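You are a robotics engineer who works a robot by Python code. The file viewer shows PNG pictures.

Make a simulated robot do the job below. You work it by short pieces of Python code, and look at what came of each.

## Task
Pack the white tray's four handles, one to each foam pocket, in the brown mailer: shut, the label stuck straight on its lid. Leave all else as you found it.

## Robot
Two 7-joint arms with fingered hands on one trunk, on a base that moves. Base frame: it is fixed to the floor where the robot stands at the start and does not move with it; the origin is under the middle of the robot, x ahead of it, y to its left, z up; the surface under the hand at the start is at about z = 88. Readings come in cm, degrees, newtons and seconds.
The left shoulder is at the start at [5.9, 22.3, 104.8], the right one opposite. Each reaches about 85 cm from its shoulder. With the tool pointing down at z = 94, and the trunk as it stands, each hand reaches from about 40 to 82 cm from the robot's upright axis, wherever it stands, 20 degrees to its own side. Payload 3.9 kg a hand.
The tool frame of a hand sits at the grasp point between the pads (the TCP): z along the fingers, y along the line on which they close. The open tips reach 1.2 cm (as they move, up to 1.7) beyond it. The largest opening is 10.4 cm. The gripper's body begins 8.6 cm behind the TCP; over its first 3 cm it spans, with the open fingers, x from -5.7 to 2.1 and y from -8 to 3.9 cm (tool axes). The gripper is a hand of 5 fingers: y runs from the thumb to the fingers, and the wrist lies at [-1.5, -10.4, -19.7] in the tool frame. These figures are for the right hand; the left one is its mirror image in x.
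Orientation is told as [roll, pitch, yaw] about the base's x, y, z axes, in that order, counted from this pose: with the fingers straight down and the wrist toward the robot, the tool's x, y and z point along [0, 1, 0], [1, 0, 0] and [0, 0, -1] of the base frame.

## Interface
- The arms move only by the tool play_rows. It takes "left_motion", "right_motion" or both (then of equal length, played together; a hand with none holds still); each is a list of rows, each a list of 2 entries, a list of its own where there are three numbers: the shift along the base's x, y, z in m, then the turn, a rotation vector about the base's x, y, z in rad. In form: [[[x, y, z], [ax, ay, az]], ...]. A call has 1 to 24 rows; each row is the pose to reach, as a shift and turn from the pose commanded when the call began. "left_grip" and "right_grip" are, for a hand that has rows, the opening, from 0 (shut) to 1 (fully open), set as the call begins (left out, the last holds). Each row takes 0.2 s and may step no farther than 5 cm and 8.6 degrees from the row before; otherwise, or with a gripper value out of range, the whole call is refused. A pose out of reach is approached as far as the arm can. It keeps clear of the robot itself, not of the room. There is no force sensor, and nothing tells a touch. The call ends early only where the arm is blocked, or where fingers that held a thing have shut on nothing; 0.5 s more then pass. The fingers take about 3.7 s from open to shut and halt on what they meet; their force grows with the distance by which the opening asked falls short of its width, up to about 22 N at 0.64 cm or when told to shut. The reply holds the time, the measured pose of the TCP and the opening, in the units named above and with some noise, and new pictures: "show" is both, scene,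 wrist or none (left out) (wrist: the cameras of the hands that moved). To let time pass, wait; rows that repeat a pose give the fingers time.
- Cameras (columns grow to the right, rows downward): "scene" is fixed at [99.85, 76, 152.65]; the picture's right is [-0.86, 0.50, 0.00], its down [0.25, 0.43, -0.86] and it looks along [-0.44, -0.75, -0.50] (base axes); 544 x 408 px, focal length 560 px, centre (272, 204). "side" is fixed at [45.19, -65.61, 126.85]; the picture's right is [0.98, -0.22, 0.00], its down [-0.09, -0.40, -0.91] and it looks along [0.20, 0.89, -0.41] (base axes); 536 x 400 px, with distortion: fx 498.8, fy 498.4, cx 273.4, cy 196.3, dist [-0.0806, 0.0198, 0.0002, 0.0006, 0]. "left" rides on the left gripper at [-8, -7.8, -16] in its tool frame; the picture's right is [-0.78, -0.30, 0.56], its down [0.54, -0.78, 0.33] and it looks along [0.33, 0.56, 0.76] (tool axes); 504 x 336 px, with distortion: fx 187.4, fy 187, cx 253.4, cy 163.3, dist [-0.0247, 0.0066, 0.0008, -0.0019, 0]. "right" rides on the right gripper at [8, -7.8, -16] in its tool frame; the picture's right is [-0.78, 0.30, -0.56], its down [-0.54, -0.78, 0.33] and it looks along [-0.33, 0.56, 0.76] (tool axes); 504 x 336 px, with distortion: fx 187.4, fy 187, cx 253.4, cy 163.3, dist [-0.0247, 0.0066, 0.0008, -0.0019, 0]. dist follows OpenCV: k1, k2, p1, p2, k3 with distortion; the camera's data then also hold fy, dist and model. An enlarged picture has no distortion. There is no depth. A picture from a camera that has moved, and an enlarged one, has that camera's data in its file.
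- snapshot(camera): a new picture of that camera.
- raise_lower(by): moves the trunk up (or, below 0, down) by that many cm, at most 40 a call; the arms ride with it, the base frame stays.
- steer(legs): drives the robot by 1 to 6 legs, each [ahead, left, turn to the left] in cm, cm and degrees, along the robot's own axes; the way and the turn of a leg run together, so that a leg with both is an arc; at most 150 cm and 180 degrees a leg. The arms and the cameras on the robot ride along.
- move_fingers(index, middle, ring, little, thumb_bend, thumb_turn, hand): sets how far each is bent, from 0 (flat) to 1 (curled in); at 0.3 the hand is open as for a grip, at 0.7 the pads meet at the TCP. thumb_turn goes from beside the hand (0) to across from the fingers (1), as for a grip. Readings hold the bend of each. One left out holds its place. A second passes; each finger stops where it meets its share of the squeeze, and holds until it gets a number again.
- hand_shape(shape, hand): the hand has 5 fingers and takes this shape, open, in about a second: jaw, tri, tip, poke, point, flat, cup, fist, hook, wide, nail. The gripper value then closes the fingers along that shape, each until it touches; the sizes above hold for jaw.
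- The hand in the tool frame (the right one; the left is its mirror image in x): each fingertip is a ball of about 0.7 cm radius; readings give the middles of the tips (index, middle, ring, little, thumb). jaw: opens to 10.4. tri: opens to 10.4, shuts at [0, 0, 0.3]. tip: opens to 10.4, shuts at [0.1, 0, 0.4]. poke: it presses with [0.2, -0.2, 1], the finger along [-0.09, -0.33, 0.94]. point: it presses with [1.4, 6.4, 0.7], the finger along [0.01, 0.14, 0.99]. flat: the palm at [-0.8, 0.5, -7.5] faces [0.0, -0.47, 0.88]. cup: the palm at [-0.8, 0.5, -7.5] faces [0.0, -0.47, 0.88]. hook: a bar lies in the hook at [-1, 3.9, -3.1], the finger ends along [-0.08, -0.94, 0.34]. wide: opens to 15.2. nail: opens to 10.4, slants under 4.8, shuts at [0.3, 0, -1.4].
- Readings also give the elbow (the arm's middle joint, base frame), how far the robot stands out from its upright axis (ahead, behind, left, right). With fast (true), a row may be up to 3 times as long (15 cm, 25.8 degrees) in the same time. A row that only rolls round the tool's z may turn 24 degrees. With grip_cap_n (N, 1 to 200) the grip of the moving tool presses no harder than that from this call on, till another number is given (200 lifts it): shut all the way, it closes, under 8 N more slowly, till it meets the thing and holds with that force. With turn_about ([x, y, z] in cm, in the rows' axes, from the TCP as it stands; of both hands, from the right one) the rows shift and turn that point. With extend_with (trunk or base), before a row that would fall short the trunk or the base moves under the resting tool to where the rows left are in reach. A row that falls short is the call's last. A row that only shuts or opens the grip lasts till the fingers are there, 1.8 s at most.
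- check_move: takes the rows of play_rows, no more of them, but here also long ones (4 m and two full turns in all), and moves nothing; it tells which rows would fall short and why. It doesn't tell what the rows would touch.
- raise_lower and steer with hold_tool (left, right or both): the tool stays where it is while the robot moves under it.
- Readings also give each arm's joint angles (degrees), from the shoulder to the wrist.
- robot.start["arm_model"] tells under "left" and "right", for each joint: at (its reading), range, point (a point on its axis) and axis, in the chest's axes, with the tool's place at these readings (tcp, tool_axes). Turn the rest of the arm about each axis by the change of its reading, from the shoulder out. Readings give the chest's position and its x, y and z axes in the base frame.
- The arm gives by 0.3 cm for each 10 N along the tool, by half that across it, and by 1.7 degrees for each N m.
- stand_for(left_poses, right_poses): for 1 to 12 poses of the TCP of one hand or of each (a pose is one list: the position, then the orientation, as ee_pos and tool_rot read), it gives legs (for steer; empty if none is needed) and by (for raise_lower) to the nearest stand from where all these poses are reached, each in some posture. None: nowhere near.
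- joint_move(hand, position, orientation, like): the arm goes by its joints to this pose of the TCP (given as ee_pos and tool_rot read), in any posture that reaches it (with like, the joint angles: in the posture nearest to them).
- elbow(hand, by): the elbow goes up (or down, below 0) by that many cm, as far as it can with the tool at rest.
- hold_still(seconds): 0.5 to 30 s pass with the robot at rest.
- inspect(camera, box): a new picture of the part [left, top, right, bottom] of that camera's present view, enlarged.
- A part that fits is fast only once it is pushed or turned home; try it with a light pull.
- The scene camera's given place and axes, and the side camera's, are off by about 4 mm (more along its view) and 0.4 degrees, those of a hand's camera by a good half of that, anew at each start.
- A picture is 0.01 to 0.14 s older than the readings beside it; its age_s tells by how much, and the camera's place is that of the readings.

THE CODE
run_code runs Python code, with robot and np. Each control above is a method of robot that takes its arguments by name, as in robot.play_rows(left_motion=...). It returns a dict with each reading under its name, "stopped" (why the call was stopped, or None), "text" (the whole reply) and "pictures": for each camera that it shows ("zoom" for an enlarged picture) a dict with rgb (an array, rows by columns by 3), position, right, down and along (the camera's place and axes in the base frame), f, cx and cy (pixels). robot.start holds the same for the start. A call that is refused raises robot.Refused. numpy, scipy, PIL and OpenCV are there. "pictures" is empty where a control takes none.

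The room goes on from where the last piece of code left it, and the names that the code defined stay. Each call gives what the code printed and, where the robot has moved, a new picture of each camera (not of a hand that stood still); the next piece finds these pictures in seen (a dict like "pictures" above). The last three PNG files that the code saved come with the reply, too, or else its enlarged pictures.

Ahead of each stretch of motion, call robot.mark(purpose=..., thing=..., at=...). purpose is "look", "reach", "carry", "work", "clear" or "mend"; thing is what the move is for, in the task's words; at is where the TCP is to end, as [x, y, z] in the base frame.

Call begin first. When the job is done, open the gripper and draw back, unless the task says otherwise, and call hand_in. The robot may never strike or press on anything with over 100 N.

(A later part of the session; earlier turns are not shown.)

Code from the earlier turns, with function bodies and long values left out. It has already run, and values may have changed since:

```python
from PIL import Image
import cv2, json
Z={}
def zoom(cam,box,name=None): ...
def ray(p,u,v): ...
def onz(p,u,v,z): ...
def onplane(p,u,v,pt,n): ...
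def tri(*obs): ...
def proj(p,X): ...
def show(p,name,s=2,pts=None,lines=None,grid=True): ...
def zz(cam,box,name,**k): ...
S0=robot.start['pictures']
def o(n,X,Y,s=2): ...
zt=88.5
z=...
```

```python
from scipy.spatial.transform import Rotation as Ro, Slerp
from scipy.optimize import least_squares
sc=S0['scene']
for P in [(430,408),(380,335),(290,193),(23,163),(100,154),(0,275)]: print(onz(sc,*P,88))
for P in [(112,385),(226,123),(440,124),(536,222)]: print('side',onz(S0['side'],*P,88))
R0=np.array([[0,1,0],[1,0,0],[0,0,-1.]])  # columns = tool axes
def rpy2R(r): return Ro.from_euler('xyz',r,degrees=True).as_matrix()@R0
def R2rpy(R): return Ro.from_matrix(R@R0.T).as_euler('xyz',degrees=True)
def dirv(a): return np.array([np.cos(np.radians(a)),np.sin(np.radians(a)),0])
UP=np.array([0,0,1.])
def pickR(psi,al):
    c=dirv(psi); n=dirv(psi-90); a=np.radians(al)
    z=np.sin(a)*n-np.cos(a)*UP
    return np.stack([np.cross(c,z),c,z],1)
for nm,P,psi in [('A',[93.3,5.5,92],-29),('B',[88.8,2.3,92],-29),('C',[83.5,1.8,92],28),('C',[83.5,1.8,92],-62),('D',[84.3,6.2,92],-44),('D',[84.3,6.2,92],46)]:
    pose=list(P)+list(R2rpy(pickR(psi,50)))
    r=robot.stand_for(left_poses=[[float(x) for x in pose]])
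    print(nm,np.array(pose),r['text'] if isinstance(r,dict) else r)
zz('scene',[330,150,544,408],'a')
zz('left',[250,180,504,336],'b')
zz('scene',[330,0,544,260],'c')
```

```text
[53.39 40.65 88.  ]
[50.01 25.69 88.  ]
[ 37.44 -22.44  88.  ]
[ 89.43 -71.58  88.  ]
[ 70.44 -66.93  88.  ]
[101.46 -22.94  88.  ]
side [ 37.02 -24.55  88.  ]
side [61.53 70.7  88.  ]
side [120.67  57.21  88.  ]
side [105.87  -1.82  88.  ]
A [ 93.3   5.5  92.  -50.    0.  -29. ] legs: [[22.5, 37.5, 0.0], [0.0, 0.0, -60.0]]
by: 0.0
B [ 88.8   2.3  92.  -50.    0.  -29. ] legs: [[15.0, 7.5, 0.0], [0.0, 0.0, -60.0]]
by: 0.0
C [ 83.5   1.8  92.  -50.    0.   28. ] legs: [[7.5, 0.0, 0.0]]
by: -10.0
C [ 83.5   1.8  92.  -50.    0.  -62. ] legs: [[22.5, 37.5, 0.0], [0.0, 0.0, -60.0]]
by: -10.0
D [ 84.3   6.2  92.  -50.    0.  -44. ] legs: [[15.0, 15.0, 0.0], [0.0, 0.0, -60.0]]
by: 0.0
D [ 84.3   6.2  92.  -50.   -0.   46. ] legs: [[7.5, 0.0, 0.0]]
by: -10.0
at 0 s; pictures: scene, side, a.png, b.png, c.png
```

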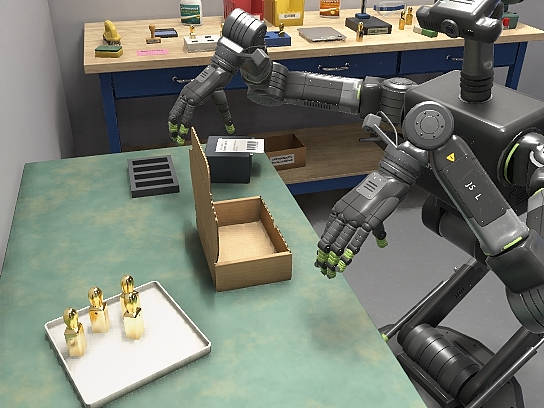

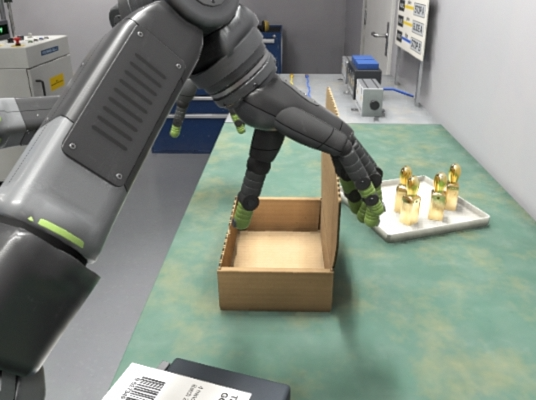

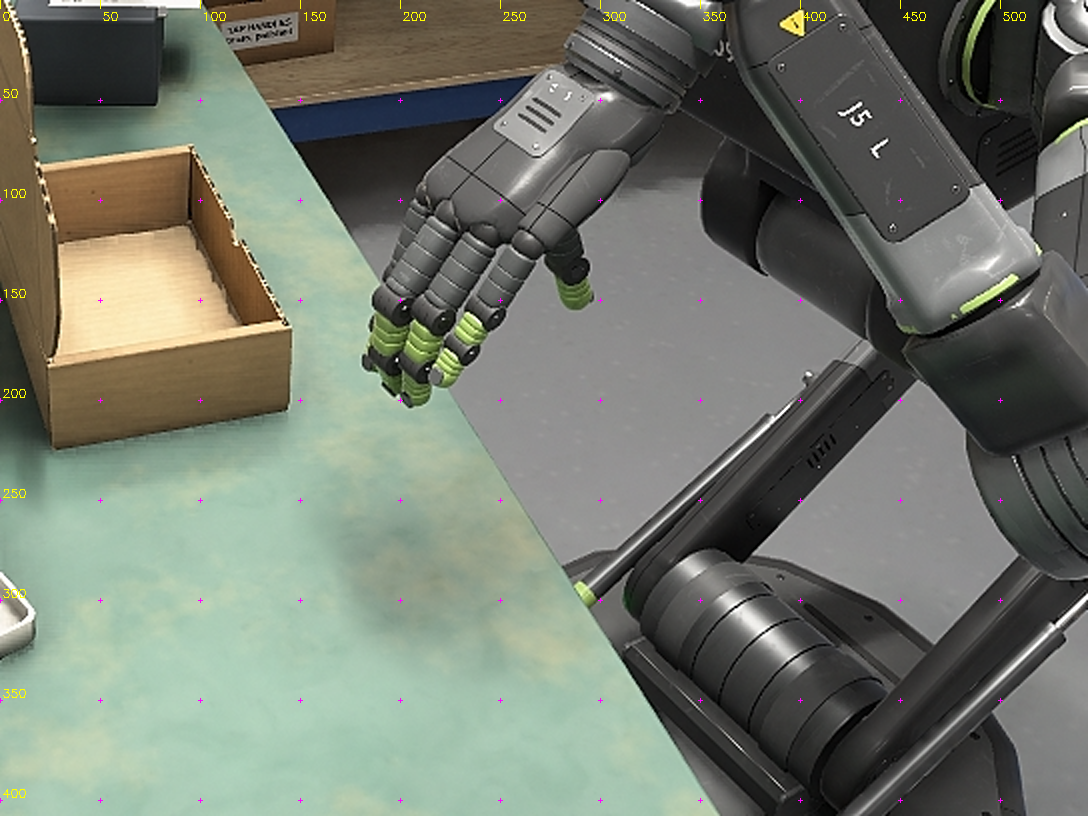

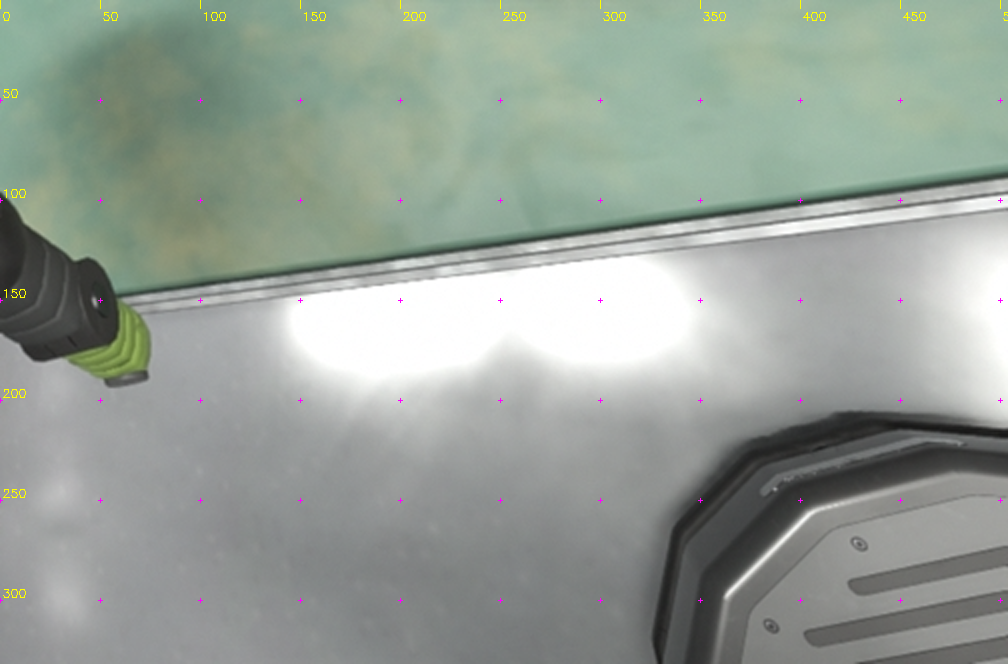

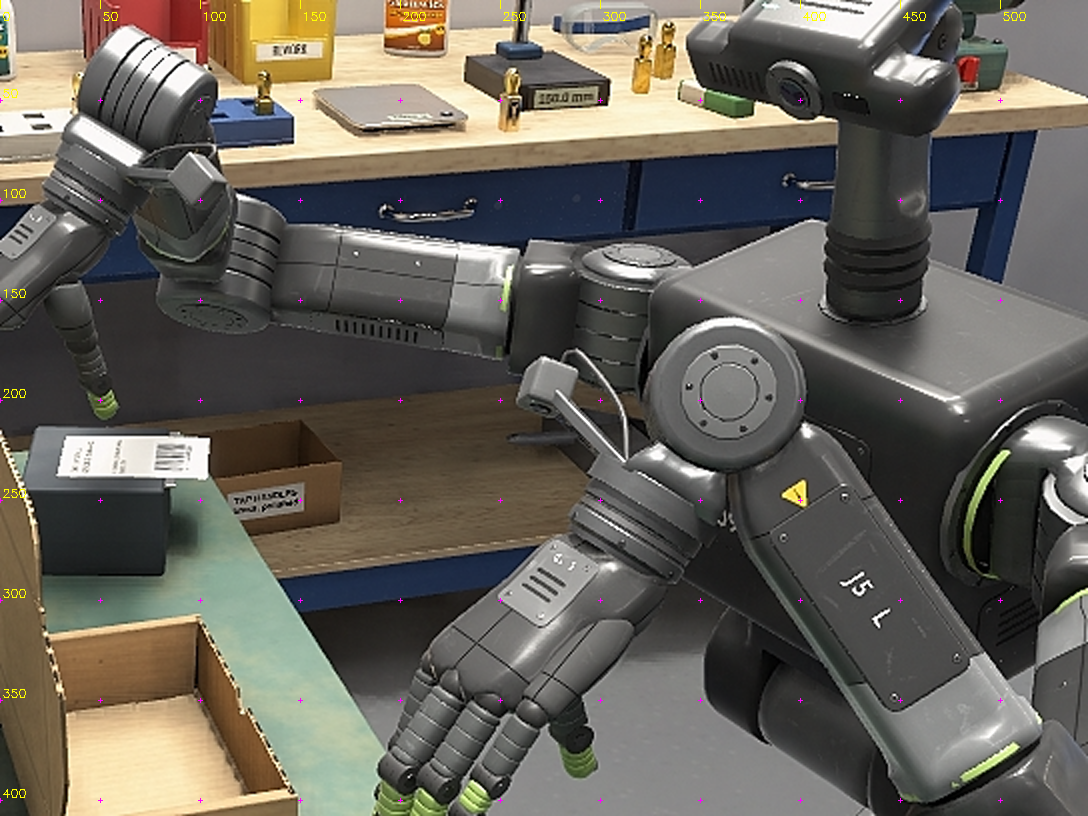

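```python
AM=robot.start['arm_model']
def fk(side,q):
    m=AM[side]; R=np.eye(3); t=np.zeros(3); pts=[]
    for i in range(7):
        a=np.array(m['axis'][i]); a=a/np.linalg.norm(a); p=np.array(m['point'][i])
        pts.append(R@p+t)
        th=np.radians(q[i]-m['at'][i]); K=np.array([[0,-a[2],a[1]],[a[2],0,-a[0]],[-a[1],a[0],0]])
        Ri=np.eye(3)+np.sin(th)*K+(1-np.cos(th))*K@K
        t=R@(p-Ri@p)+t; R=R@Ri
    return R@np.array(m['tcp'])+t, R@np.array(m['tool_axes']).T, np.array(pts)
def chest_of(r): return np.array(r['chest position']),np.array(r['chest axes']).T
CH0=chest_of(robot.start)
def chest_at(x,y,h,dz=0,ch=None):
    ch=ch or CH0
    Rz=Ro.from_euler('z',h,degrees=True).as_matrix()
    return Rz@ch[0]+np.array([x,y,dz]),Rz@ch[1]
def fkw(side,q,ch):
    p,R,pts=fk(side,q); return ch[1]@p+ch[0],ch[1]@R,pts@ch[1].T+ch[0]
def ik(side,P,R,ch,q0,w=0.002,marg=2):
    lo,hi=np.array(AM[side]['range']).T; q0=np.clip(q0,lo+marg+.01,hi-marg-.01)
    def f(q):
        p,Rq,_=fkw(side,q,ch)
        return np.r_[p-P,Ro.from_matrix(Rq@R.T).as_rotvec()*30,w*(q-q0)]
    s=least_squares(f,q0,bounds=(lo+marg,hi-marg),max_nfev=60)
    return s.x,np.linalg.norm(s.fun[:6])
for s in ('left','right'):
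    print(fkw(s,robot.start[s+'_joint angles'],CH0))
TY=-14.3; U=dirv(TY); V=dirv(TY+90)
def T(u,v,z): return u*U+v*V+z*UP
def toT(P): P=np.array(P,float); return np.stack([P@U,P@V,P[...,2]],-1)
for P in [(850,410),(745,445),(672,520),(655,650)]:
    print([onz(*o('b',*P),z) for z in (5,20)])
def yawR(psi): return rpy2R([0,0,psi])
q=robot.start['right_joint angles']
for P in ([62.5,-43.3,100],[62.5,-43.3,90.5],[58,-25,99],[58,-5.5,99],[58,-5.5,90.8]):
    q,e=ik('right',np.array(P),yawR(75),CH0,q); print(P,q,e,fkw('right',q,CH0)[2][[3,5]].ravel())
print(robot.stand_for(right_poses=[[62.5,-43.3,90.5,0,0,74.5],[58,-5.5,90.8,0,0,75]])['text'])
```

```text
(array([ 51.95,  20.48, 101.73]), array([[-0.,  1.,  0.],
       [ 1.,  0., -0.],
       [-0.,  0., -1.]]), array([[  5.9 ,  15.33, 104.84],
       [  5.9 ,  22.28, 104.84],
       [ 13.39,  28.42, 103.14],
       [ 31.98,  41.73, 100.53],
       [ 36.26,  35.97, 107.33],
       [ 41.5 ,  21.98, 121.45],
       [ 44.81,  21.98, 117.06]]))
(array([ 56.84, -24.28, 106.16]), array([[-0.,  1.,  0.],
       [ 1.,  0.,  0.],
       [ 0.,  0., -1.]]), array([[  5.9 , -15.38, 104.83],
       [  5.9 , -22.33, 104.83],
       [ 13.01, -29.11, 105.17],
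       [ 30.65, -43.76, 107.17],
       [ 36.71, -38.88, 113.27],
       [ 46.37, -25.81, 125.86],
       [ 49.68, -25.8 , 121.47]]))
[array([26.37, -4.7 ,  5.  ]), array([28.77, -2.39, 20.  ])]
[array([26.  ,  4.71,  5.  ]), array([28.45,  5.76, 20.  ])]
[array([21.95, 14.52,  5.  ]), array([24.94, 14.26, 20.  ])]
[array([13.04, 22.67,  5.  ]), array([17.22, 21.33, 20.  ])]
[62.5, -43.3, 100] [ 148.16   57.06 -145.    107.58 -105.4    27.82 -170.  ] 27.33195461068469 [ 19.59 -49.2  117.77  44.42 -33.96 109.39]
[62.5, -43.3, 90.5] [ 134.53   58.19 -145.    103.29 -116.49   17.65 -170.  ] 24.746044741097112 [ 21.82 -49.56 113.87  45.57 -36.28 100.53]
[58, -25, 99] [ 152.43   44.96 -145.    116.28  -90.8    23.28 -170.  ] 18.456263931973684 [ 21.76 -44.67 122.9   41.89 -25.12 111.46]
[58, -5.5, 99] [ 111.03   33.04  -82.35   99.93  -89.99   63.85 -170.  ] 11.195075045563485 [ 33.84 -38.54 110.64  46.37 -11.73 117.2 ]
[58, -5.5, 90.8] [ 120.88   32.53 -110.86  103.22  -90.01   38.84 -170.  ] 10.143603054139104 [ 32.86 -38.38 114.45  46.8  -12.15 108.4 ]
legs: [[7.5, -15.0, 0.0]]
by: 0.0
at 0 s; pictures: scene, side
```

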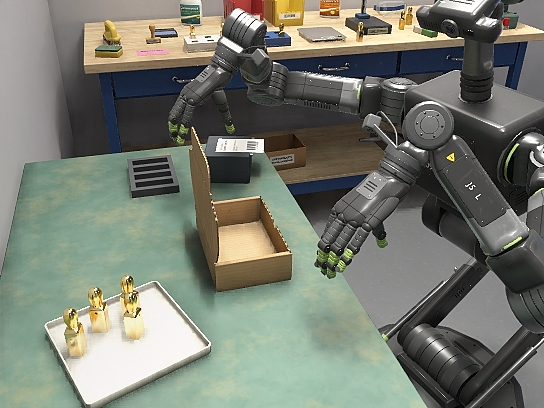

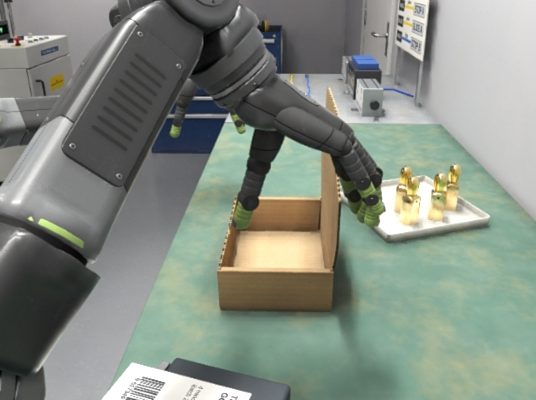

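```python
rng=np.random.default_rng(0)
def allik(side,P,R,ch,n=25):
    lo,hi=np.array(AM[side]['range']).T; out=[]
    for i in range(n):
        q,e=ik(side,np.array(P,float),R,ch,rng.uniform(lo,hi),w=0.0005)
        if e<0.1: out.append(np.r_[q,np.minimum(q-lo,hi-q).min(),fkw(side,q,ch)[2][3]])
    out.sort(key=lambda a:a[-1]); return np.array(out)
ch=chest_at(8,0,0,12)
for P in ([62.5,-43.3,90.5],[58,-5.5,90.8]):
    print(P);print(allik('right',P,yawR(75),ch).round(0))
b=T(16.5,25,0); ch=chest_at(b[0],b[1],-34,12); print(b)
def placeR(al,yaw=TY):
    u=dirv(yaw); c=-dirv(yaw+90); a=np.radians(al); z=np.cos(a)*u-np.sin(a)*UP
    return np.stack([np.cross(c,z),c,z],1)
for P,R in (([93.3,5.5,92],pickR(-29,55)),([83.5,1.8,92],pickR(-62,55)),(T(58.6,15,92),placeR(55))):
    print(P);print(allik('left',P,R,ch).round(0))
```

```text
[62.5, -43.3, 90.5]
[[  58.   39.   -1.   57. -113.  109.   98.    6.   34.  -43.  101.]
 [  59.   42.   -8.   57.   73. -106.  -80.    9.   34.  -44.  102.]
 [  59.   45.  -13.   57. -102.  103.  100.   12.   33.  -45.  103.]
 [  61.   48.  -21.   57.   85.  -99.  -79.   16.   33.  -46.  104.]
 [  99.    7.  103.   57.  108.  106.   43.    9.   46.  -28.  116.]
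 [ 109.   11.  122.   57.  -92.  -95. -139.   20.   46.  -30.  121.]
 [ -64.  125.   42.   57.  158.  -68.  -98.    2.   33.  -48.  121.]
 [ -64.  125.   42.   57.  -22.   68.   82.    2.   33.  -48.  121.]
 [ 118.   54. -143.   57.  -17.   67.   80.    4.   34.  -48.  122.]
 [ 119.   53. -145.   57.  -16.   67.   79.    2.   34.  -48.  122.]
 [ -56.  133.   17.   57.    1.   66.   70.   10.   36.  -46.  124.]
 [ 118.   19.  144.   57.   64.   82.   44.    3.   43.  -34.  125.]
 [ 119.   20.  145.   57. -117.  -82. -135.    2.   43.  -35.  125.]
 [ -55.  145.   -6.   57. -152.  -69. -123.    2.   39.  -41.  126.]]
[58, -5.5, 90.8]
[[  44.   -6.   -6.  100. -144.  113.  134.    2.   34.  -19.   91.]
 [  57.   25.  -40.  100. -112.   85.  156.   16.   37.  -35.   97.]
 [  65.   32.  -54.  100. -104.   74.  159.   13.   38.  -38.  102.]
 [  79.   37.  -73.  100.   85.  -61.  -19.   44.   39.  -41.  108.]
 [  84.   38.  -79.  100.  -92.   57.  162.   10.   40.  -41.  110.]
 [  85.   38.  -81.  100.  -91.   56.  162.   10.   40.  -41.  110.]
 [ 108.   36. -113.  100.  108.  -36.  -23.   34.   41.  -40.  120.]]
[22.16 20.15  0.  ]
[93.3, 5.5, 92]
[[  53.   14.   21.   63.   52.  -80.    3.   35.   63.   30.   95.]
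 [  50.   23.    6.   63.   67.  -71.    8.   44.   64.   34.   95.]
 [  50.   23.    5.   63.   67.  -71.    8.   44.   64.   34.   95.]
 [  50.   25.    2.   63.   70.  -69.    9.   46.   65.   35.   96.]
 [  50.   29.   -5.   63.   76.  -65.   10.   50.   65.   37.   96.]
 [  59.    4.   40.   63.   34.  -88.   -6.   27.   63.   24.   96.]
 [  51.   31.   -8.   63.   78.  -63.   11.   52.   65.   38.   97.]
 [  52.   37.  -19.   63.   88.  -57.   12.   58.   66.   40.   98.]
 [  66.   -2.   56.   63. -162.   93.  165.    2.   63.   20.   99.]
 [  59.   45.  -40.   63.  -74.   46. -170.    2.   68.   43.  102.]
 [  59.   45.  -40.   63.  -74.   46. -170.    2.   68.   43.  102.]
 [  59.   45.  -40.   63.  -74.   46. -170.    2.   68.   43.  102.]
 [  65.   49.  -55.   63.  118.  -40.    7.   46.   69.   44.  105.]
 [  67.   50.  -59.   63.  122.  -39.    5.   42.   69.   44.  106.]
 [  74.   52.  -72.   63.  134.  -35.    0.   30.   70.   45.  108.]
 [  84.   53.  -92.   63.  -27.   31.  170.    2.   71.   44.  111.]
 [ 100.   -3.  122.   63.  137.   85.  129.   20.   67.   17.  116.]
 [ 103.   48. -128.   63. -162.  -30.  -37.    2.   72.   42.  117.]
 [ 103.   48. -130.   63. -161.  -30.  -38.    3.   72.   42.  117.]
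 [ 110.    6.  145.   63.  115.   73.  120.    2.   69.   21.  121.]]
[83.5, 1.8, 92]
[[  59.   12.   13.   52. -118.   99.  167.    5.   65.   27.   98.]
 [  74.   40.  -64.   52.  132.  -67.  -17.   32.   70.   38.  106.]
 [  74.   40.  -64.   52.  -48.   66.  163.    9.   70.   38.  106.]
 [  79.   41.  -76.   52.  -38.   63.  159.   13.   71.   38.  108.]
 [  86.   41.  -93.   52.  -23.   60.  153.   19.   72.   38.  111.]
 [  87.   41.  -96.   52.  -21.   60.  152.   20.   72.   38.  111.]
 [  87.   41.  -96.   52.  160.  -60.  -28.    4.   72.   38.  111.]
 [  89.   41. -100.   52.  -17.   60.  150.   22.   72.   38.  112.]
 [ 103.   35. -136.   52. -162.  -60.  -45.    2.   72.   35.  117.]
 [ 103.   35. -136.   52. -162.  -60.  -45.    2.   72.   35.  117.]
 [ 103.   -0.  136.   52.  -71.  -94.  -63.   11.   67.   18.  117.]
 [ 106.    3.  145.   52.  -80.  -90.  -64.    2.   68.   19.  119.]]
[60.49  0.06 92.  ]
[[  24.    5.  -30.  136.   11.  -96.  -43.    8.   49.   31.   86.]
 [  15.  -16.  -19.  136.    0.  -98.  -67.    7.   38.   25.   86.]
 [  34.   19.  -41.  136.   18.  -91.  -25.    8.   57.   35.   89.]
 [  46.   29.  -53.  135. -157.   85.  170.    2.   63.   37.   94.]
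 [  53.   33.  -60.  136.   24.  -82.   -3.    8.   65.   38.   97.]
 [  68.   38.  -76.  136. -154.   76. -170.    2.   69.   38.  103.]
 [ 100.   37. -108.  136.   26.  -64.   35.    8.   72.   35.  116.]
 [ 115.   31. -124.  136. -157.   58. -129.    7.   72.   32.  123.]
 [ 124.   24. -134.  136.   20.  -54.   64.    8.   70.   30.  128.]]
at 0 s; pictures: none, as the robot has not moved
```

```python
import time
CORR={c:np.zeros(6) for c in ('scene','side','left','right')}
def corr(p,cam,x=None):
    x=CORR[cam] if x is None else x
    A=np.stack([p['right'],p['down'],p['along']],1)
    A2=A@Ro.from_rotvec(np.radians(x[3:])).as_matrix()
    q=dict(p); q['position']=p['position']+A@x[:3]; q['right'],q['down'],q['along']=A2.T
    return q
def snap(cam): return robot.snapshot(camera=cam)['pictures'][cam]
def zoom_at(cam,X,mag=6,base=None):
    base=base or snap(cam); h,w=base['rgb'].shape[:2]
    u,v=proj(corr(base,cam),X)[0]; bw,bh=w/mag,h/mag
    l=min(max(u-bw/2,0),w-bw); t=min(max(v-bh/2,0),h-bh)
    p=robot.inspect(camera=cam,box=[int(l),int(t),int(l+bw),int(t+bh)])['pictures']['zoom']; p['cam']=cam
    return p
TILES=[]
def tiles(items,name='tiles',half=45,s=3,cols=4,mag=6):
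    global TILES; TILES=[]; bases={}; ims=[]
    for cam,lab,X in items:
        if cam not in bases: bases[cam]=snap(cam)
        p=zoom_at(cam,X,mag,bases[cam]); u,v=proj(corr(p,cam),X)[0]
        l,t=int(round(u))-half,int(round(v))-half
        M=np.array([[s,0,-l*s+(s-1)/2],[0,s,-t*s+(s-1)/2]],float)
        im=cv2.warpAffine(p['rgb'],M,(2*half*s,2*half*s),flags=cv2.INTER_CUBIC)
        c=(int((u-l)*s),int((v-t)*s))
        for d in ((1,0),(-1,0),(0,1),(0,-1)): cv2.line(im,(c[0]+d[0]*10,c[1]+d[1]*10),(c[0]+d[0]*20,c[1]+d[1]*20),(255,0,0),1)
        cv2.putText(im,f'{len(ims)} {cam} {lab}',(3,14),0,0.5,(255,0,255),1); im[:,-1]=0; im[-1]=0
        i=len(ims); TILES.append(dict(p=p,cam=cam,lab=lab,l=l,t=t,s=s,ox=(i%cols)*2*half*s,oy=(i//cols)*2*half*s)); ims.append(im)
    while len(ims)%cols: ims.append(np.zeros_like(ims[0]))
    Image.fromarray(np.vstack([np.hstack(ims[i:i+cols]) for i in range(0,len(ims),cols)])).save(name+'.png')
def tpick(i,X,Y):
    t=TILES[i]; return t['p'],(X-t['ox'])/t['s']+t['l'],(Y-t['oy'])/t['s']+t['t']
BP=dict(RF=[49.48,-14.43,94.3],RB=[63.12,-17.65,94.3],LF=[54.88,6.5,94.3],LB=[68.31,3.3,94.3],LFb=[54.88,6.5,88],LBb=[68.31,3.3,88],RFb=[49.48,-14.43,88],RBb=[63.12,-17.65,88])
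t0=time.time()
tiles([(c,k,BP[k]) for c,ks in (('scene',['RF','LF','LB','LFb','LBb']),('side',['RF','RB','LF','RFb','RBb']),('right',['RF','RB','LB']),('left',['LF','LB','LFb'])) for k in ks])
print(time.time()-t0)
```

```text
19.269908905029297
at 0 s; pictures: tiles.png
```

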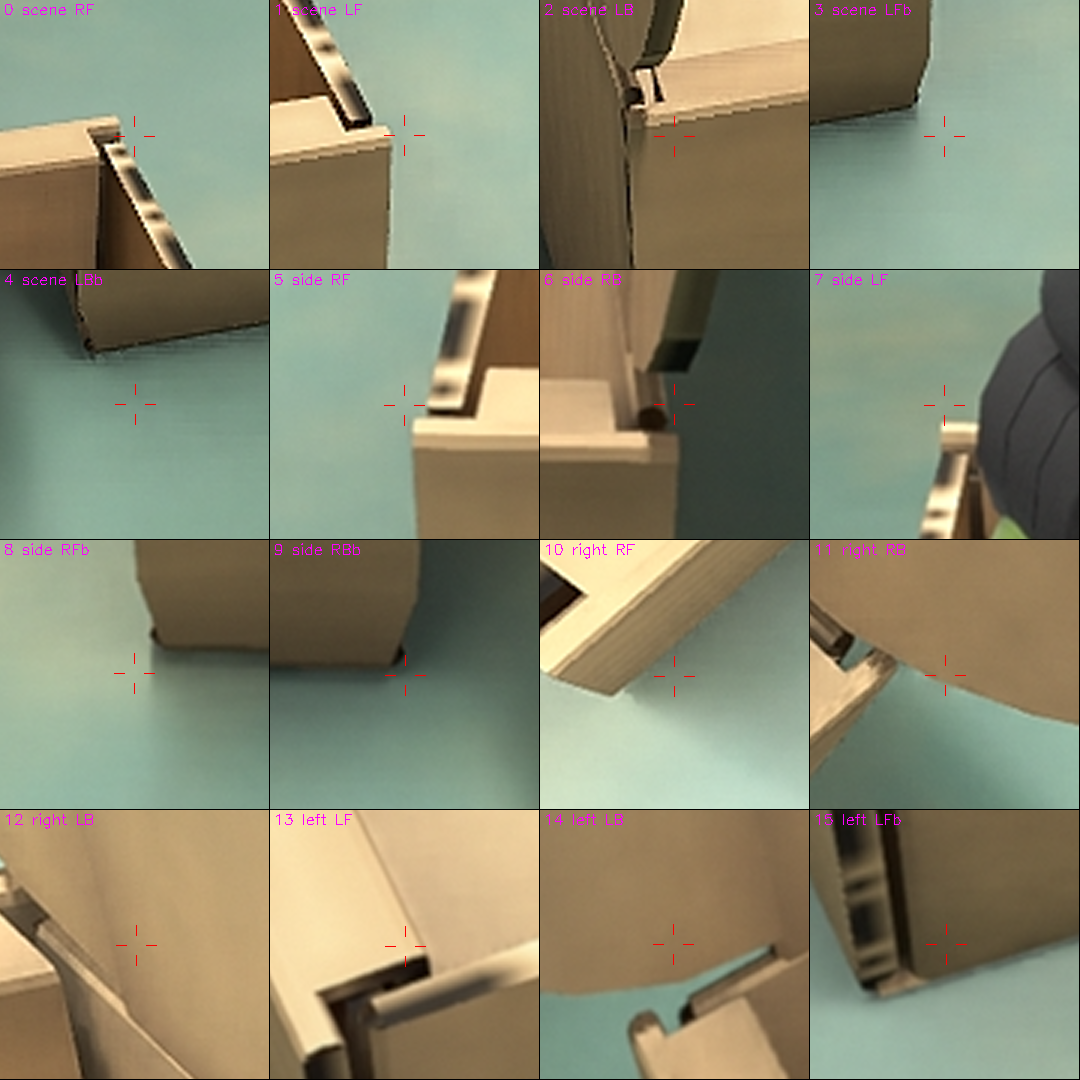

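```python
PAR=dict(bx=59,by=-5.7,byaw=-14.3,ba=6.95,bb=10.6,bzt=94.2,bai=6.5,bbi=9.7,bab=6.75,z0=88.0,
         fx=63.5,fy=-43.6,fyaw=-15.5,fa=5.45,fb=8.6,fh=2.8,pa=4.35,pb=1.33,pp=4.0,
         lx=43,ly=-36.5,lyaw=-32,la=5.7,lb=3.8,lz=96)
def loc(x,y,yaw,a,b,z): return np.array([x,y,z])+a*dirv(yaw)+b*dirv(yaw+90)
def mpt(k,P):
    if k[0]=='box':
        su=1 if k[1][1]=='B' else -1; sv=1 if k[1][0]=='L' else -1; t=k[2]
        a,b,z={'o':(P['ba'],P['bb']-0.08,P['bzt']-0.03),'i':(P['bai'],P['bbi'],P['bzt']),'b':(P['bab'],P['bb'],P['z0']+0.1)}[t]
        return loc(P['bx'],P['by'],P['byaw'],su*a,sv*b,z)
    if k[0]=='foam': return loc(P['fx'],P['fy'],P['fyaw'],k[1]*P['fa'],k[2]*P['fb'],P['z0']+k[3]*P['fh'])
    if k[0]=='pock': return loc(P['fx'],P['fy'],P['fyaw'],k[2]*P['pa'],(1.5-k[1])*P['pp']+k[3]*P['pb'],P['z0']+P['fh'])
    if k[0]=='foam2': return loc(P['gx'],P['gy'],P['gyaw'],k[1]*P['fa'],k[2]*P['fb'],P['gz'])
    if k[0]=='pock2': return loc(P['gx'],P['gy'],P['gyaw'],k[2]*P['pa'],(1.5-k[1])*P['pp']+k[3]*P['pb'],P['gz'])
    if k[0]=='lab': return loc(P['lx'],P['ly'],P['lyaw'],k[1]*P['la'],k[2]*P['lb'],P['lz'])
    if k[0]=='free': return np.array([P[k[1]+c] for c in 'XYZ'])
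OBS=[]
def add(cam,ob,key,sig=0.05): OBS.append((cam,ob[0],ob[1],ob[2],key,sig))
def free(n,X):
    for c,x in zip('XYZ',X): PAR[n+c]=x
    return ('free',n)
def addt(i,X,Y,key,sig=0.05): add(TILES[i]['cam'],tpick(i,X,Y),key,sig)
for i,X,Y in [(0,100,160),(1,331,96),(2,657,68),(5,486,369),(6,610,381),(12,53,963),(13,424,956),(14,741,998)]: addt(i,X,Y,('box',TILES[i]['lab'][:2],'i'))
for i,X,Y in [(0,118,120),(1,387,133),(2,632,115),(5,413,428),(6,677,443),(7,943,425),(10,552,675),(11,884,655),(13,312,1052),(14,640,1018)]: addt(i,X,Y,('box',TILES[i]['lab'][:2],'o'),0.07)
for i,X,Y in [(3,915,105),(4,93,351),(8,160,647),(9,393,666),(15,868,988)]: addt(i,X,Y,('box',TILES[i]['lab'][:2],'b'),0.07)
for P,k in zip([(222,626),(873,547),(756,133),(168,197),(236,724),(881,645)],[(1,1,1),(-1,1,1),(-1,-1,1),(1,-1,1),(1,1,0),(-1,1,0)]): add('scene',o('s_foam',*P),('foam',)+k,0.04)
for j,Q in enumerate([[(275,511),(781,452),(800,520),(283,582)],[(260,408),(754,352),(772,417),(268,476)],[(246,311),(730,257),(747,320),(254,376)],[(233,217),(707,166),(722,226),(241,279)]]):
    for P,k in zip(Q,[(1,-1),(-1,-1),(-1,1),(1,1)]): add('scene',o('s_foam',*P),('pock',j)+k,0.04)
for P,k in zip([(555,53),(462,206),(679,414),(443,209)],[(1,1,1),(-1,1,1),(-1,-1,1),(-1,1,0)]): add('right',o('r_lab',*P),('foam',)+k,0.1)
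for P,k in zip([(249,338),(826,348),(834,190),(284,182)],[(1,1),(-1,1),(-1,-1),(1,-1)]): add('scene',o('s_lab',*P),('lab',)+k)
add('side',o('d_lab',828,731),('lab',1,1)); add('side',o('d_lab',221,575),('lab',-1,1)); add('right',o('r_lab',494,487),('lab',1,1),0.08)
for n,X,s,d in [('A',[93.3,5.5,96],(263,408),(797,155)),('B',[88.8,2.3,96],(465,238),(645,252)),('C',[83.5,1.8,96],(726,136),(355,285)),('D',[84.3,6.2,96],(752,274),(276,178))]:
    k=free('h'+n,X); add('scene',o('s_h',*s),k,0.08); add('side',o('d_h',*d),k,0.08)
CAMS=['scene','side','left','right']
SIG={'scene':np.array([.35,.35,.6,.3,.3,.3]),'side':np.array([.35,.35,.6,.3,.3,.3]),'left':np.array([.2,.2,.3,.2,.2,.2]),'right':np.array([.2,.2,.3,.2,.2,.2])}
def BA(verbose=True):
    keys=list(PAR)
    pre=[]
    for cam,p,u,v,k,sg in OBS:
        A=np.stack([p['right'],p['down'],p['along']],1); o_,d=ray(p,u,v); dc=np.linalg.solve(A,d); dc/=np.linalg.norm(dc)
        e1=np.cross([0,1,0],dc); e1/=np.linalg.norm(e1); e2=np.cross(dc,e1)
        pre.append((CAMS.index(cam),np.linalg.inv(A),o_,np.stack([e1,e2])/sg,k))
    def f(x):
        P=dict(zip(keys,x[24:])); C=x[:24].reshape(4,6); Rs=[Ro.from_rotvec(np.radians(c[3:])).as_matrix() for c in C]
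        r=[E@(Rs[i].T@(Ai@(mpt(k,P)-o_)-C[i,:3])) for i,Ai,o_,E,k in pre]
        return np.concatenate(r+[C[i]/SIG[c] for i,c in enumerate(CAMS)]+[[(P['z0']-88)/0.4]])
    s=least_squares(f,np.r_[np.concatenate([CORR[c] for c in CAMS]),[PAR[k] for k in keys]],loss='soft_l1',f_scale=2)
    sd=np.sqrt(np.diag(np.linalg.pinv(s.jac.T@s.jac)))
    for i,c in enumerate(CAMS): CORR[c]=s.x[6*i:6*i+6].copy(); print(c,CORR[c],sd[6*i:6*i+6])
    PAR.update(zip(keys,s.x[24:])); print(', '.join(f'{k}={PAR[k]:.2f}({e:.2f})' for k,e in zip(keys,sd[24:])))
    r=np.linalg.norm(s.fun[:2*len(OBS)].reshape(-1,2),axis=1); print('rms',np.sqrt((r**2).mean()/2),[(int(i),OBS[i][0],OBS[i][4],round(float(r[i]),1)) for i in np.argsort(-r)[:5]])
BA()
zz('left',[245,0,335,110],'l_h')
zz('right',[255,215,325,280],'r_f')
```

```text
scene [ 0.29  0.13 -0.16 -0.2   0.08 -0.49] [0.25 0.24 0.46 0.11 0.11 0.1 ]
side [-0.1  -0.14 -0.03  0.01 -0.03  0.06] [0.22 0.22 0.33 0.16 0.14 0.16]
left [-0.04 -0.11 -0.22  0.05 -0.05 -0.04] [0.16 0.16 0.2  0.17 0.19 0.17]
right [-0.05  0.05  0.47 -0.2   0.11  0.07] [0.16 0.16 0.2  0.18 0.17 0.13]
bx=58.93(0.16), by=-5.19(0.15), byaw=-14.18(0.14), ba=7.02(0.04), bb=10.93(0.06), bzt=94.06(0.19), bai=6.62(0.04), bbi=10.12(0.06), bab=6.90(0.05), z0=88.08(0.21), fx=63.36(0.20), fy=-43.69(0.27), fyaw=-14.61(0.15), fa=5.47(0.03), fb=8.54(0.06), fh=1.93(0.04), pa=4.37(0.02), pb=1.32(0.02), pp=3.98(0.03), lx=42.98(0.18), ly=-36.06(0.23), lyaw=-30.74(0.30), la=5.70(0.03), lb=3.82(0.07), lz=95.55(0.20), hAX=93.32(0.25), hAY=6.26(0.22), hAZ=95.80(0.22), hBX=88.80(0.24), hBY=3.15(0.22), hBZ=95.70(0.21), hCX=83.52(0.22), hCY=2.67(0.21), hCZ=95.80(0.21), hDX=84.37(0.23), hDY=7.07(0.22), hDZ=95.84(0.21)
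rms 0.329292779544543 [(14, 'right', ('box', 'RF', 'o'), 1.1), (0, 'scene', ('box', 'RF', 'i'), 1.1), (16, 'left', ('box', 'LF', 'o'), 1.1), (15, 'right', ('box', 'RB', 'o'), 1.0), (22, 'left', ('box', 'LF', 'b'), 0.9)]
at 0 s; pictures: l_h.png, r_f.png
```

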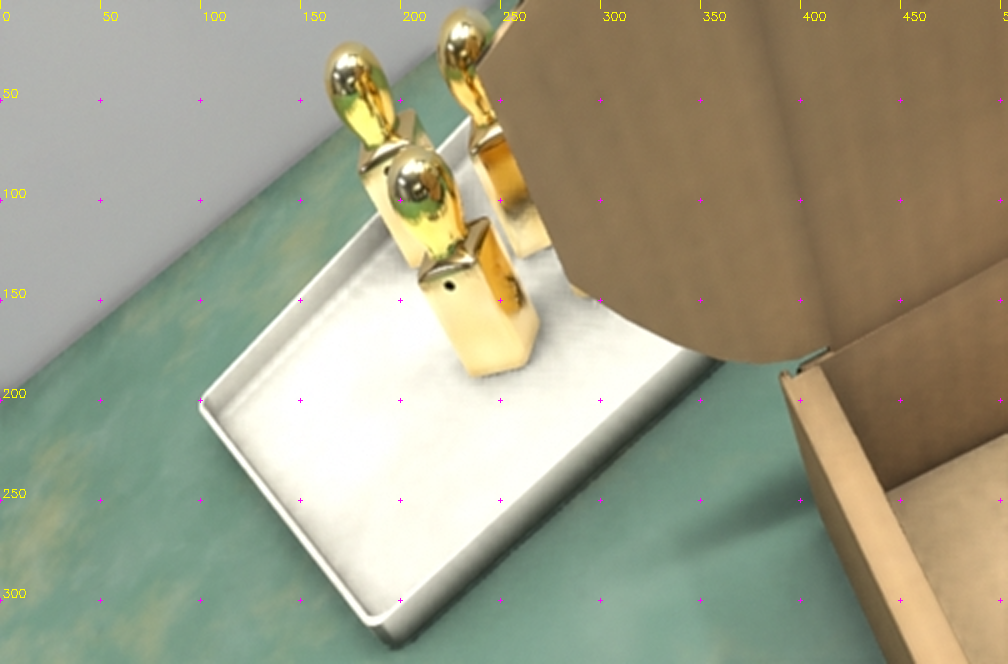

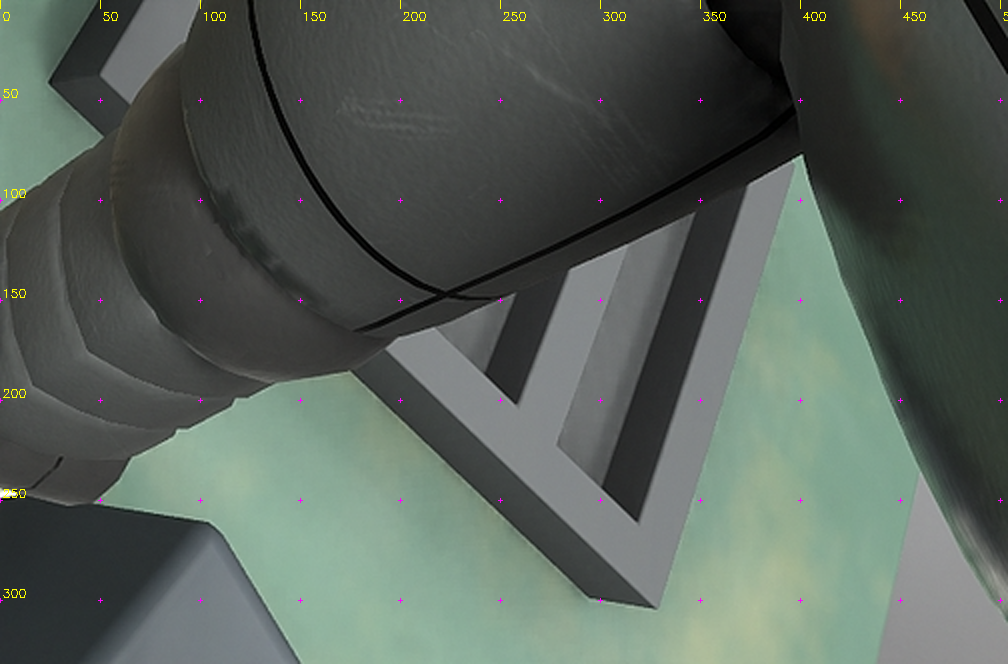

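```python
def oc(n,cam,X,Y): return corr(Z[n],cam),X/2,Y/2
for P,k in [((99,77),('foam',-1,1,1)),((48,83),('foam',-1,1,0)),((658,609),('foam',-1,-1,1)),((589,597),('foam',-1,-1,0)),((795,166),('foam',1,-1,1)),((639,523),('pock',3,-1,-1)),((557,445),('pock',3,-1,1)),((518,406),('pock',2,-1,-1))]: add('right',o('r_f',*P),k,0.05)
add('left',o('l_h',353,78),('free','hA'),0.15); add('left',o('l_h',421,183),('free','hD'),0.15)
BA()
nf=dirv(PAR['fyaw']+90)
for P in [(603,487),(694,214)]: print('floor',onplane(*oc('r_f','right',*P),mpt(('pock',3,0,-1),PAR),nf))
# lid outline
def toB(P):
    P=np.array(P,float)-[PAR['bx'],PAR['by'],0]; return np.stack([P@dirv(PAR['byaw']),P@dirv(PAR['byaw']+90),P[...,2]],-1)
def Bx(u,v,z): return loc(PAR['bx'],PAR['by'],PAR['byaw'],u,v,z)
print('R flap tip',toB(tri(oc('r_lid','right',786,539),oc('s_lid','scene',436,177),oc('d_box','side',856,101))[0]))
print('L flap tip',toB(tri(oc('l_lid','left',204,66),oc('s_lid','scene',581,566))[0]))
for P in [(786,539),(717,597),(660,596),(604,581),(697,392),(705,376),(692,358),(741,286),(752,254),(750,210),(735,158),(700,105),(610,0),(350,0),(580,545)]: print(P,toB(onplane(*oc('r_lid','right',*P),Bx(6.75,0,0),dirv(PAR['byaw']))))
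print('notch',[toB(onplane(*oc('s_box','scene',*P),Bx(-6.9,0,0),dirv(PAR['byaw']))) for P in [(763,232),(776,293),(787,279)]])
zz('scene',[58,268,148,336],'s_h1');zz('scene',[58,295,148,363],'s_h2');zz('side',[383,160,472,227],'d_h1')
```

```text
scene [ 0.3   0.17 -0.13 -0.18  0.08 -0.49] [0.25 0.23 0.46 0.1  0.11 0.1 ]
side [-0.08 -0.16  0.   -0.01 -0.04  0.09] [0.22 0.22 0.33 0.15 0.13 0.15]
left [-0.05 -0.1  -0.23  0.05 -0.06 -0.05] [0.16 0.15 0.2  0.16 0.18 0.17]
right [-0.03  0.06  0.48 -0.2   0.08  0.12] [0.16 0.15 0.2  0.17 0.14 0.12]
bx=58.93(0.16), by=-5.19(0.15), byaw=-14.19(0.14), ba=7.01(0.04), bb=10.94(0.06), bzt=94.06(0.19), bai=6.62(0.04), bbi=10.12(0.06), bab=6.90(0.05), z0=88.09(0.21), fx=63.36(0.19), fy=-43.68(0.26), fyaw=-14.58(0.14), fa=5.47(0.03), fb=8.54(0.05), fh=1.93(0.03), pa=4.37(0.02), pb=1.33(0.02), pp=3.99(0.03), lx=42.99(0.18), ly=-36.04(0.22), lyaw=-30.73(0.29), la=5.70(0.03), lb=3.82(0.07), lz=95.57(0.19), hAX=93.30(0.25), hAY=6.23(0.20), hAZ=95.77(0.21), hBX=88.79(0.24), hBY=3.13(0.21), hBZ=95.68(0.20), hCX=83.51(0.22), hCY=2.66(0.20), hCZ=95.78(0.20), hDX=84.36(0.23), hDY=7.04(0.19), hDZ=95.81(0.20)
rms 0.33338413541132056 [(0, 'scene', ('box', 'RF', 'i'), 1.2), (14, 'right', ('box', 'RF', 'o'), 1.1), (16, 'left', ('box', 'LF', 'o'), 1.0), (64, 'right', ('foam', -1, 1, 1), 1.0), (15, 'right', ('box', 'RB', 'o'), 0.9)]
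floor [ 57.96 -49.83  88.76]
floor [ 64.65 -51.57  88.69]
R flap tip [  6.9  -14.51 105.04]
L flap tip [  6.9   14.44 104.99]
(786, 539) [  6.75 -14.49 105.24]
(717, 597) [  6.75 -14.53 100.01]
(660, 596) [  6.75 -13.08  97.06]
(604, 581) [  6.75 -11.05  94.63]
(697, 392) [  6.75  -9.81 106.88]
(705, 376) [  6.75  -9.75 107.55]
(692, 358) [  6.75  -9.21 107.65]
(741, 286) [  6.75  -9.27 110.51]
(752, 254) [  6.75  -9.1  111.35]
(750, 210) [  6.75  -8.58 112.07]
(735, 158) [  6.75  -7.8  112.62]
(700, 105) [  6.75  -6.7  112.79]
(610, 0) [  6.75  -4.3  112.78]
(350, 0) [  6.75   1.83 107.44]
(580, 545) [ 6.75 -9.43 95.48]
notch [array([-6.9 , -1.19, 93.93]), array([-6.9 ,  0.04, 92.85]), array([-6.9 ,  0.99, 93.85])]
at 0 s; pictures: s_h1.png, s_h2.png, d_h1.png
```

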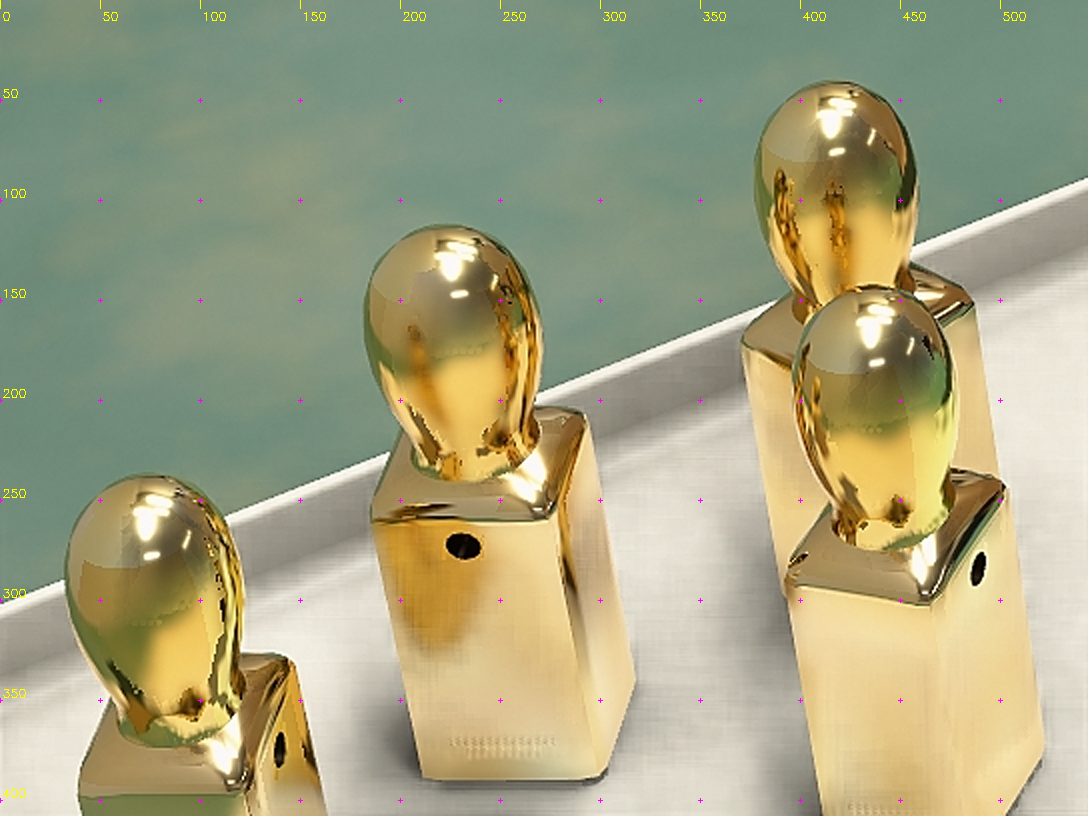

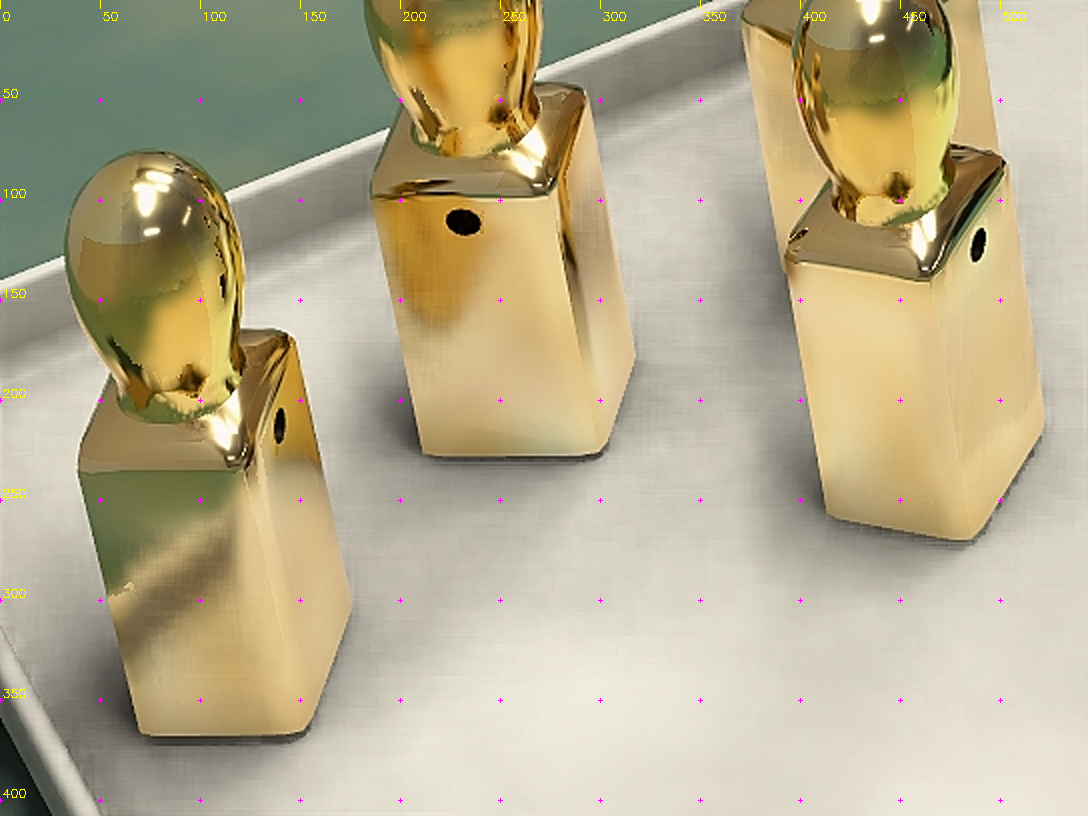

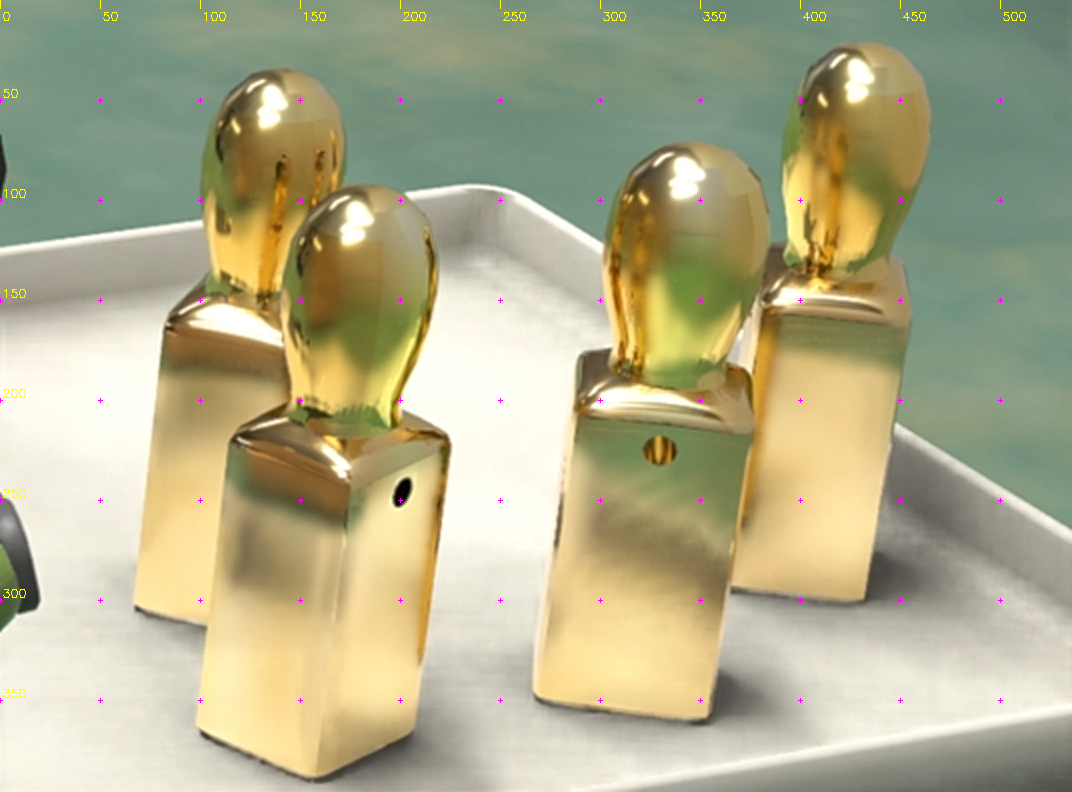

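```python
def sd_body(X,w,t,L,r=0.2):
    q=np.abs(X[...,:2])-[w-r,t-r]
    d=np.linalg.norm(np.maximum(q,0),axis=-1)+np.minimum(q.max(-1),0)-r
    e=np.abs(X[...,2]-L/2)-L/2
    return np.hypot(np.maximum(d,0),np.maximum(e,0))+np.minimum(np.maximum(d,e),0)
def sd_bulb(X,bw,bt,H,bh=1.25):
    return (np.linalg.norm((X-[0,0,H-bh])/[bw,bt,bh],axis=-1)-1)*1.1
def raysd(o_,d,P,R,fn):
    ol=R.T@(o_-P); dl=R.T@d; s0=np.dot([0,0,4]-ol,dl)
    s=s0+np.linspace(-6,6,121); v=fn(ol+s[:,None]*dl); 
    for wd in (0.1,0.004,0.0002,0.00001,5e-7):
        s=s[v.argmin()]+np.linspace(-wd,wd,51); v=fn(ol+s[:,None]*dl)
    return v.min()
HO=[]
def ha(n,pic,cam,pts,kind='body'):
    for P in pts: HO.append((n,pic,cam,P,kind))
ha('A','s_h2','scene',[(79,470),(110,605),(138,725),(296,345),(322,470),(351,600),(160,735),(290,735),(335,650),(318,700)])
ha('B','s_h2','scene',[(371,200),(396,330),(421,448),(590,100),(612,230),(636,352),(440,455),(585,455),(622,400)])
ha('D','s_h2','scene',[(786,265),(806,390),(826,508),(1008,175),(1026,290),(1044,415),(850,521),(950,539),(1015,475)])
ha('C','s_h1','scene',[(741,345),(762,470),(783,580),(975,305),(1000,460)])
ha('A','d_h1','side',[(911,320),(889,460),(866,590),(750,592),(850,601)])
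ha('B','d_h1','side',[(577,375),(555,530),(534,685),(753,430),(732,570),(711,708),(560,702),(690,717)])
ha('C','d_h1','side',[(229,445),(213,585),(197,722),(451,445),(433,590),(415,725),(230,746),(290,770),(350,764),(395,740)])
ha('D','d_h1','side',[(165,328),(149,470),(134,600),(150,611),(200,622)])
ha('D','l_h','left',[(420,284),(467,370),(490,222),(540,322),(500,374),(533,347)])
for n,a,b in [('A',[(152,473),(65,585),(241,570)],[(868,42),(930,120),(786,125)]),('B',[(450,224),(364,325),(540,325)],[(692,142),(769,230),(608,235)]),('C',[(838,81),(754,180),(915,175)],[(365,184),(438,265),(288,265)]),('D',[(873,285),(792,385),(955,375)],[(280,68),(345,145),(204,150)])]:
    ha(n,'s_h1','scene',a,'bulb'); ha(n,'d_h1','side',b,'bulb')
def fitH():
    global HD,HP
    rays=[ray(*oc(pic,cam,*P)) for n,pic,cam,P,k in HO]
    def f(x):
        w,t,zb,H,bw,bt=x[:6]; r=[]
        for (n,pic,cam,P,k),(o_,d) in zip(HO,rays):
            h=x[6+3*'ABCD'.index(n):][:3]; R=Ro.from_euler('z',h[2],degrees=True).as_matrix()
            r.append(raysd(o_,d,np.array([h[0],h[1],zb]),R,(lambda X:sd_body(X,w,t,5.0)) if k=='body' else (lambda X:sd_bulb(X,bw,bt,H))))
        return np.array(r)
    x0=np.array([1.2,1.05,88.4,8.4,1.1,1.0,93.3,6.2,62,88.8,3.1,-28,83.5,2.7,28,84.4,7,47])
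    s=least_squares(lambda y:f(x0+y-1),np.ones(18),diff_step=1e-2); x=x0+s.x-1
    HD=x[:6]; HP={n:x[6+3*i:9+3*i] for i,n in enumerate('ABCD')}; print(HD,HP,np.sqrt((s.fun**2).mean()),np.abs(s.fun).max())
fitH()
print('shoulder',onplane(*oc('d_h1','side',660,425),np.r_[HP['B'][:2],0]-HD[1]*dirv(HP['B'][2]+90),dirv(HP['B'][2]+90)))
print('tray',[onz(corr(S0['scene'],'scene'),*P,89.3) for P in [(45,324),(155,281),(211,345),(88,404)]], onz(*oc('l_h','left',200,404),89.3),onz(*oc('l_h','left',378,627),89.3))
```

```text
[ 1.23  1.07 88.47  8.42  1.1   1.  ] {'A': array([93.33,  6.19, 60.53]), 'B': array([ 88.8 ,   3.09, -30.49]), 'C': array([83.5 ,  2.61, 26.79]), 'D': array([84.41,  7.1 , 47.05])} 0.023019804950374496 0.07569665348781476
shoulder [88.22  2.19 93.01]
tray [array([96.68, -1.58, 89.3 ]), array([77.26, -3.48, 89.3 ]), array([75.2 , 16.09, 89.3 ]), array([94.72, 17.99, 89.3 ])] [95.43 18.58 89.3 ] [75.6  16.49 89.3 ]
at 0 s; pictures: none, as the robot has not moved
```

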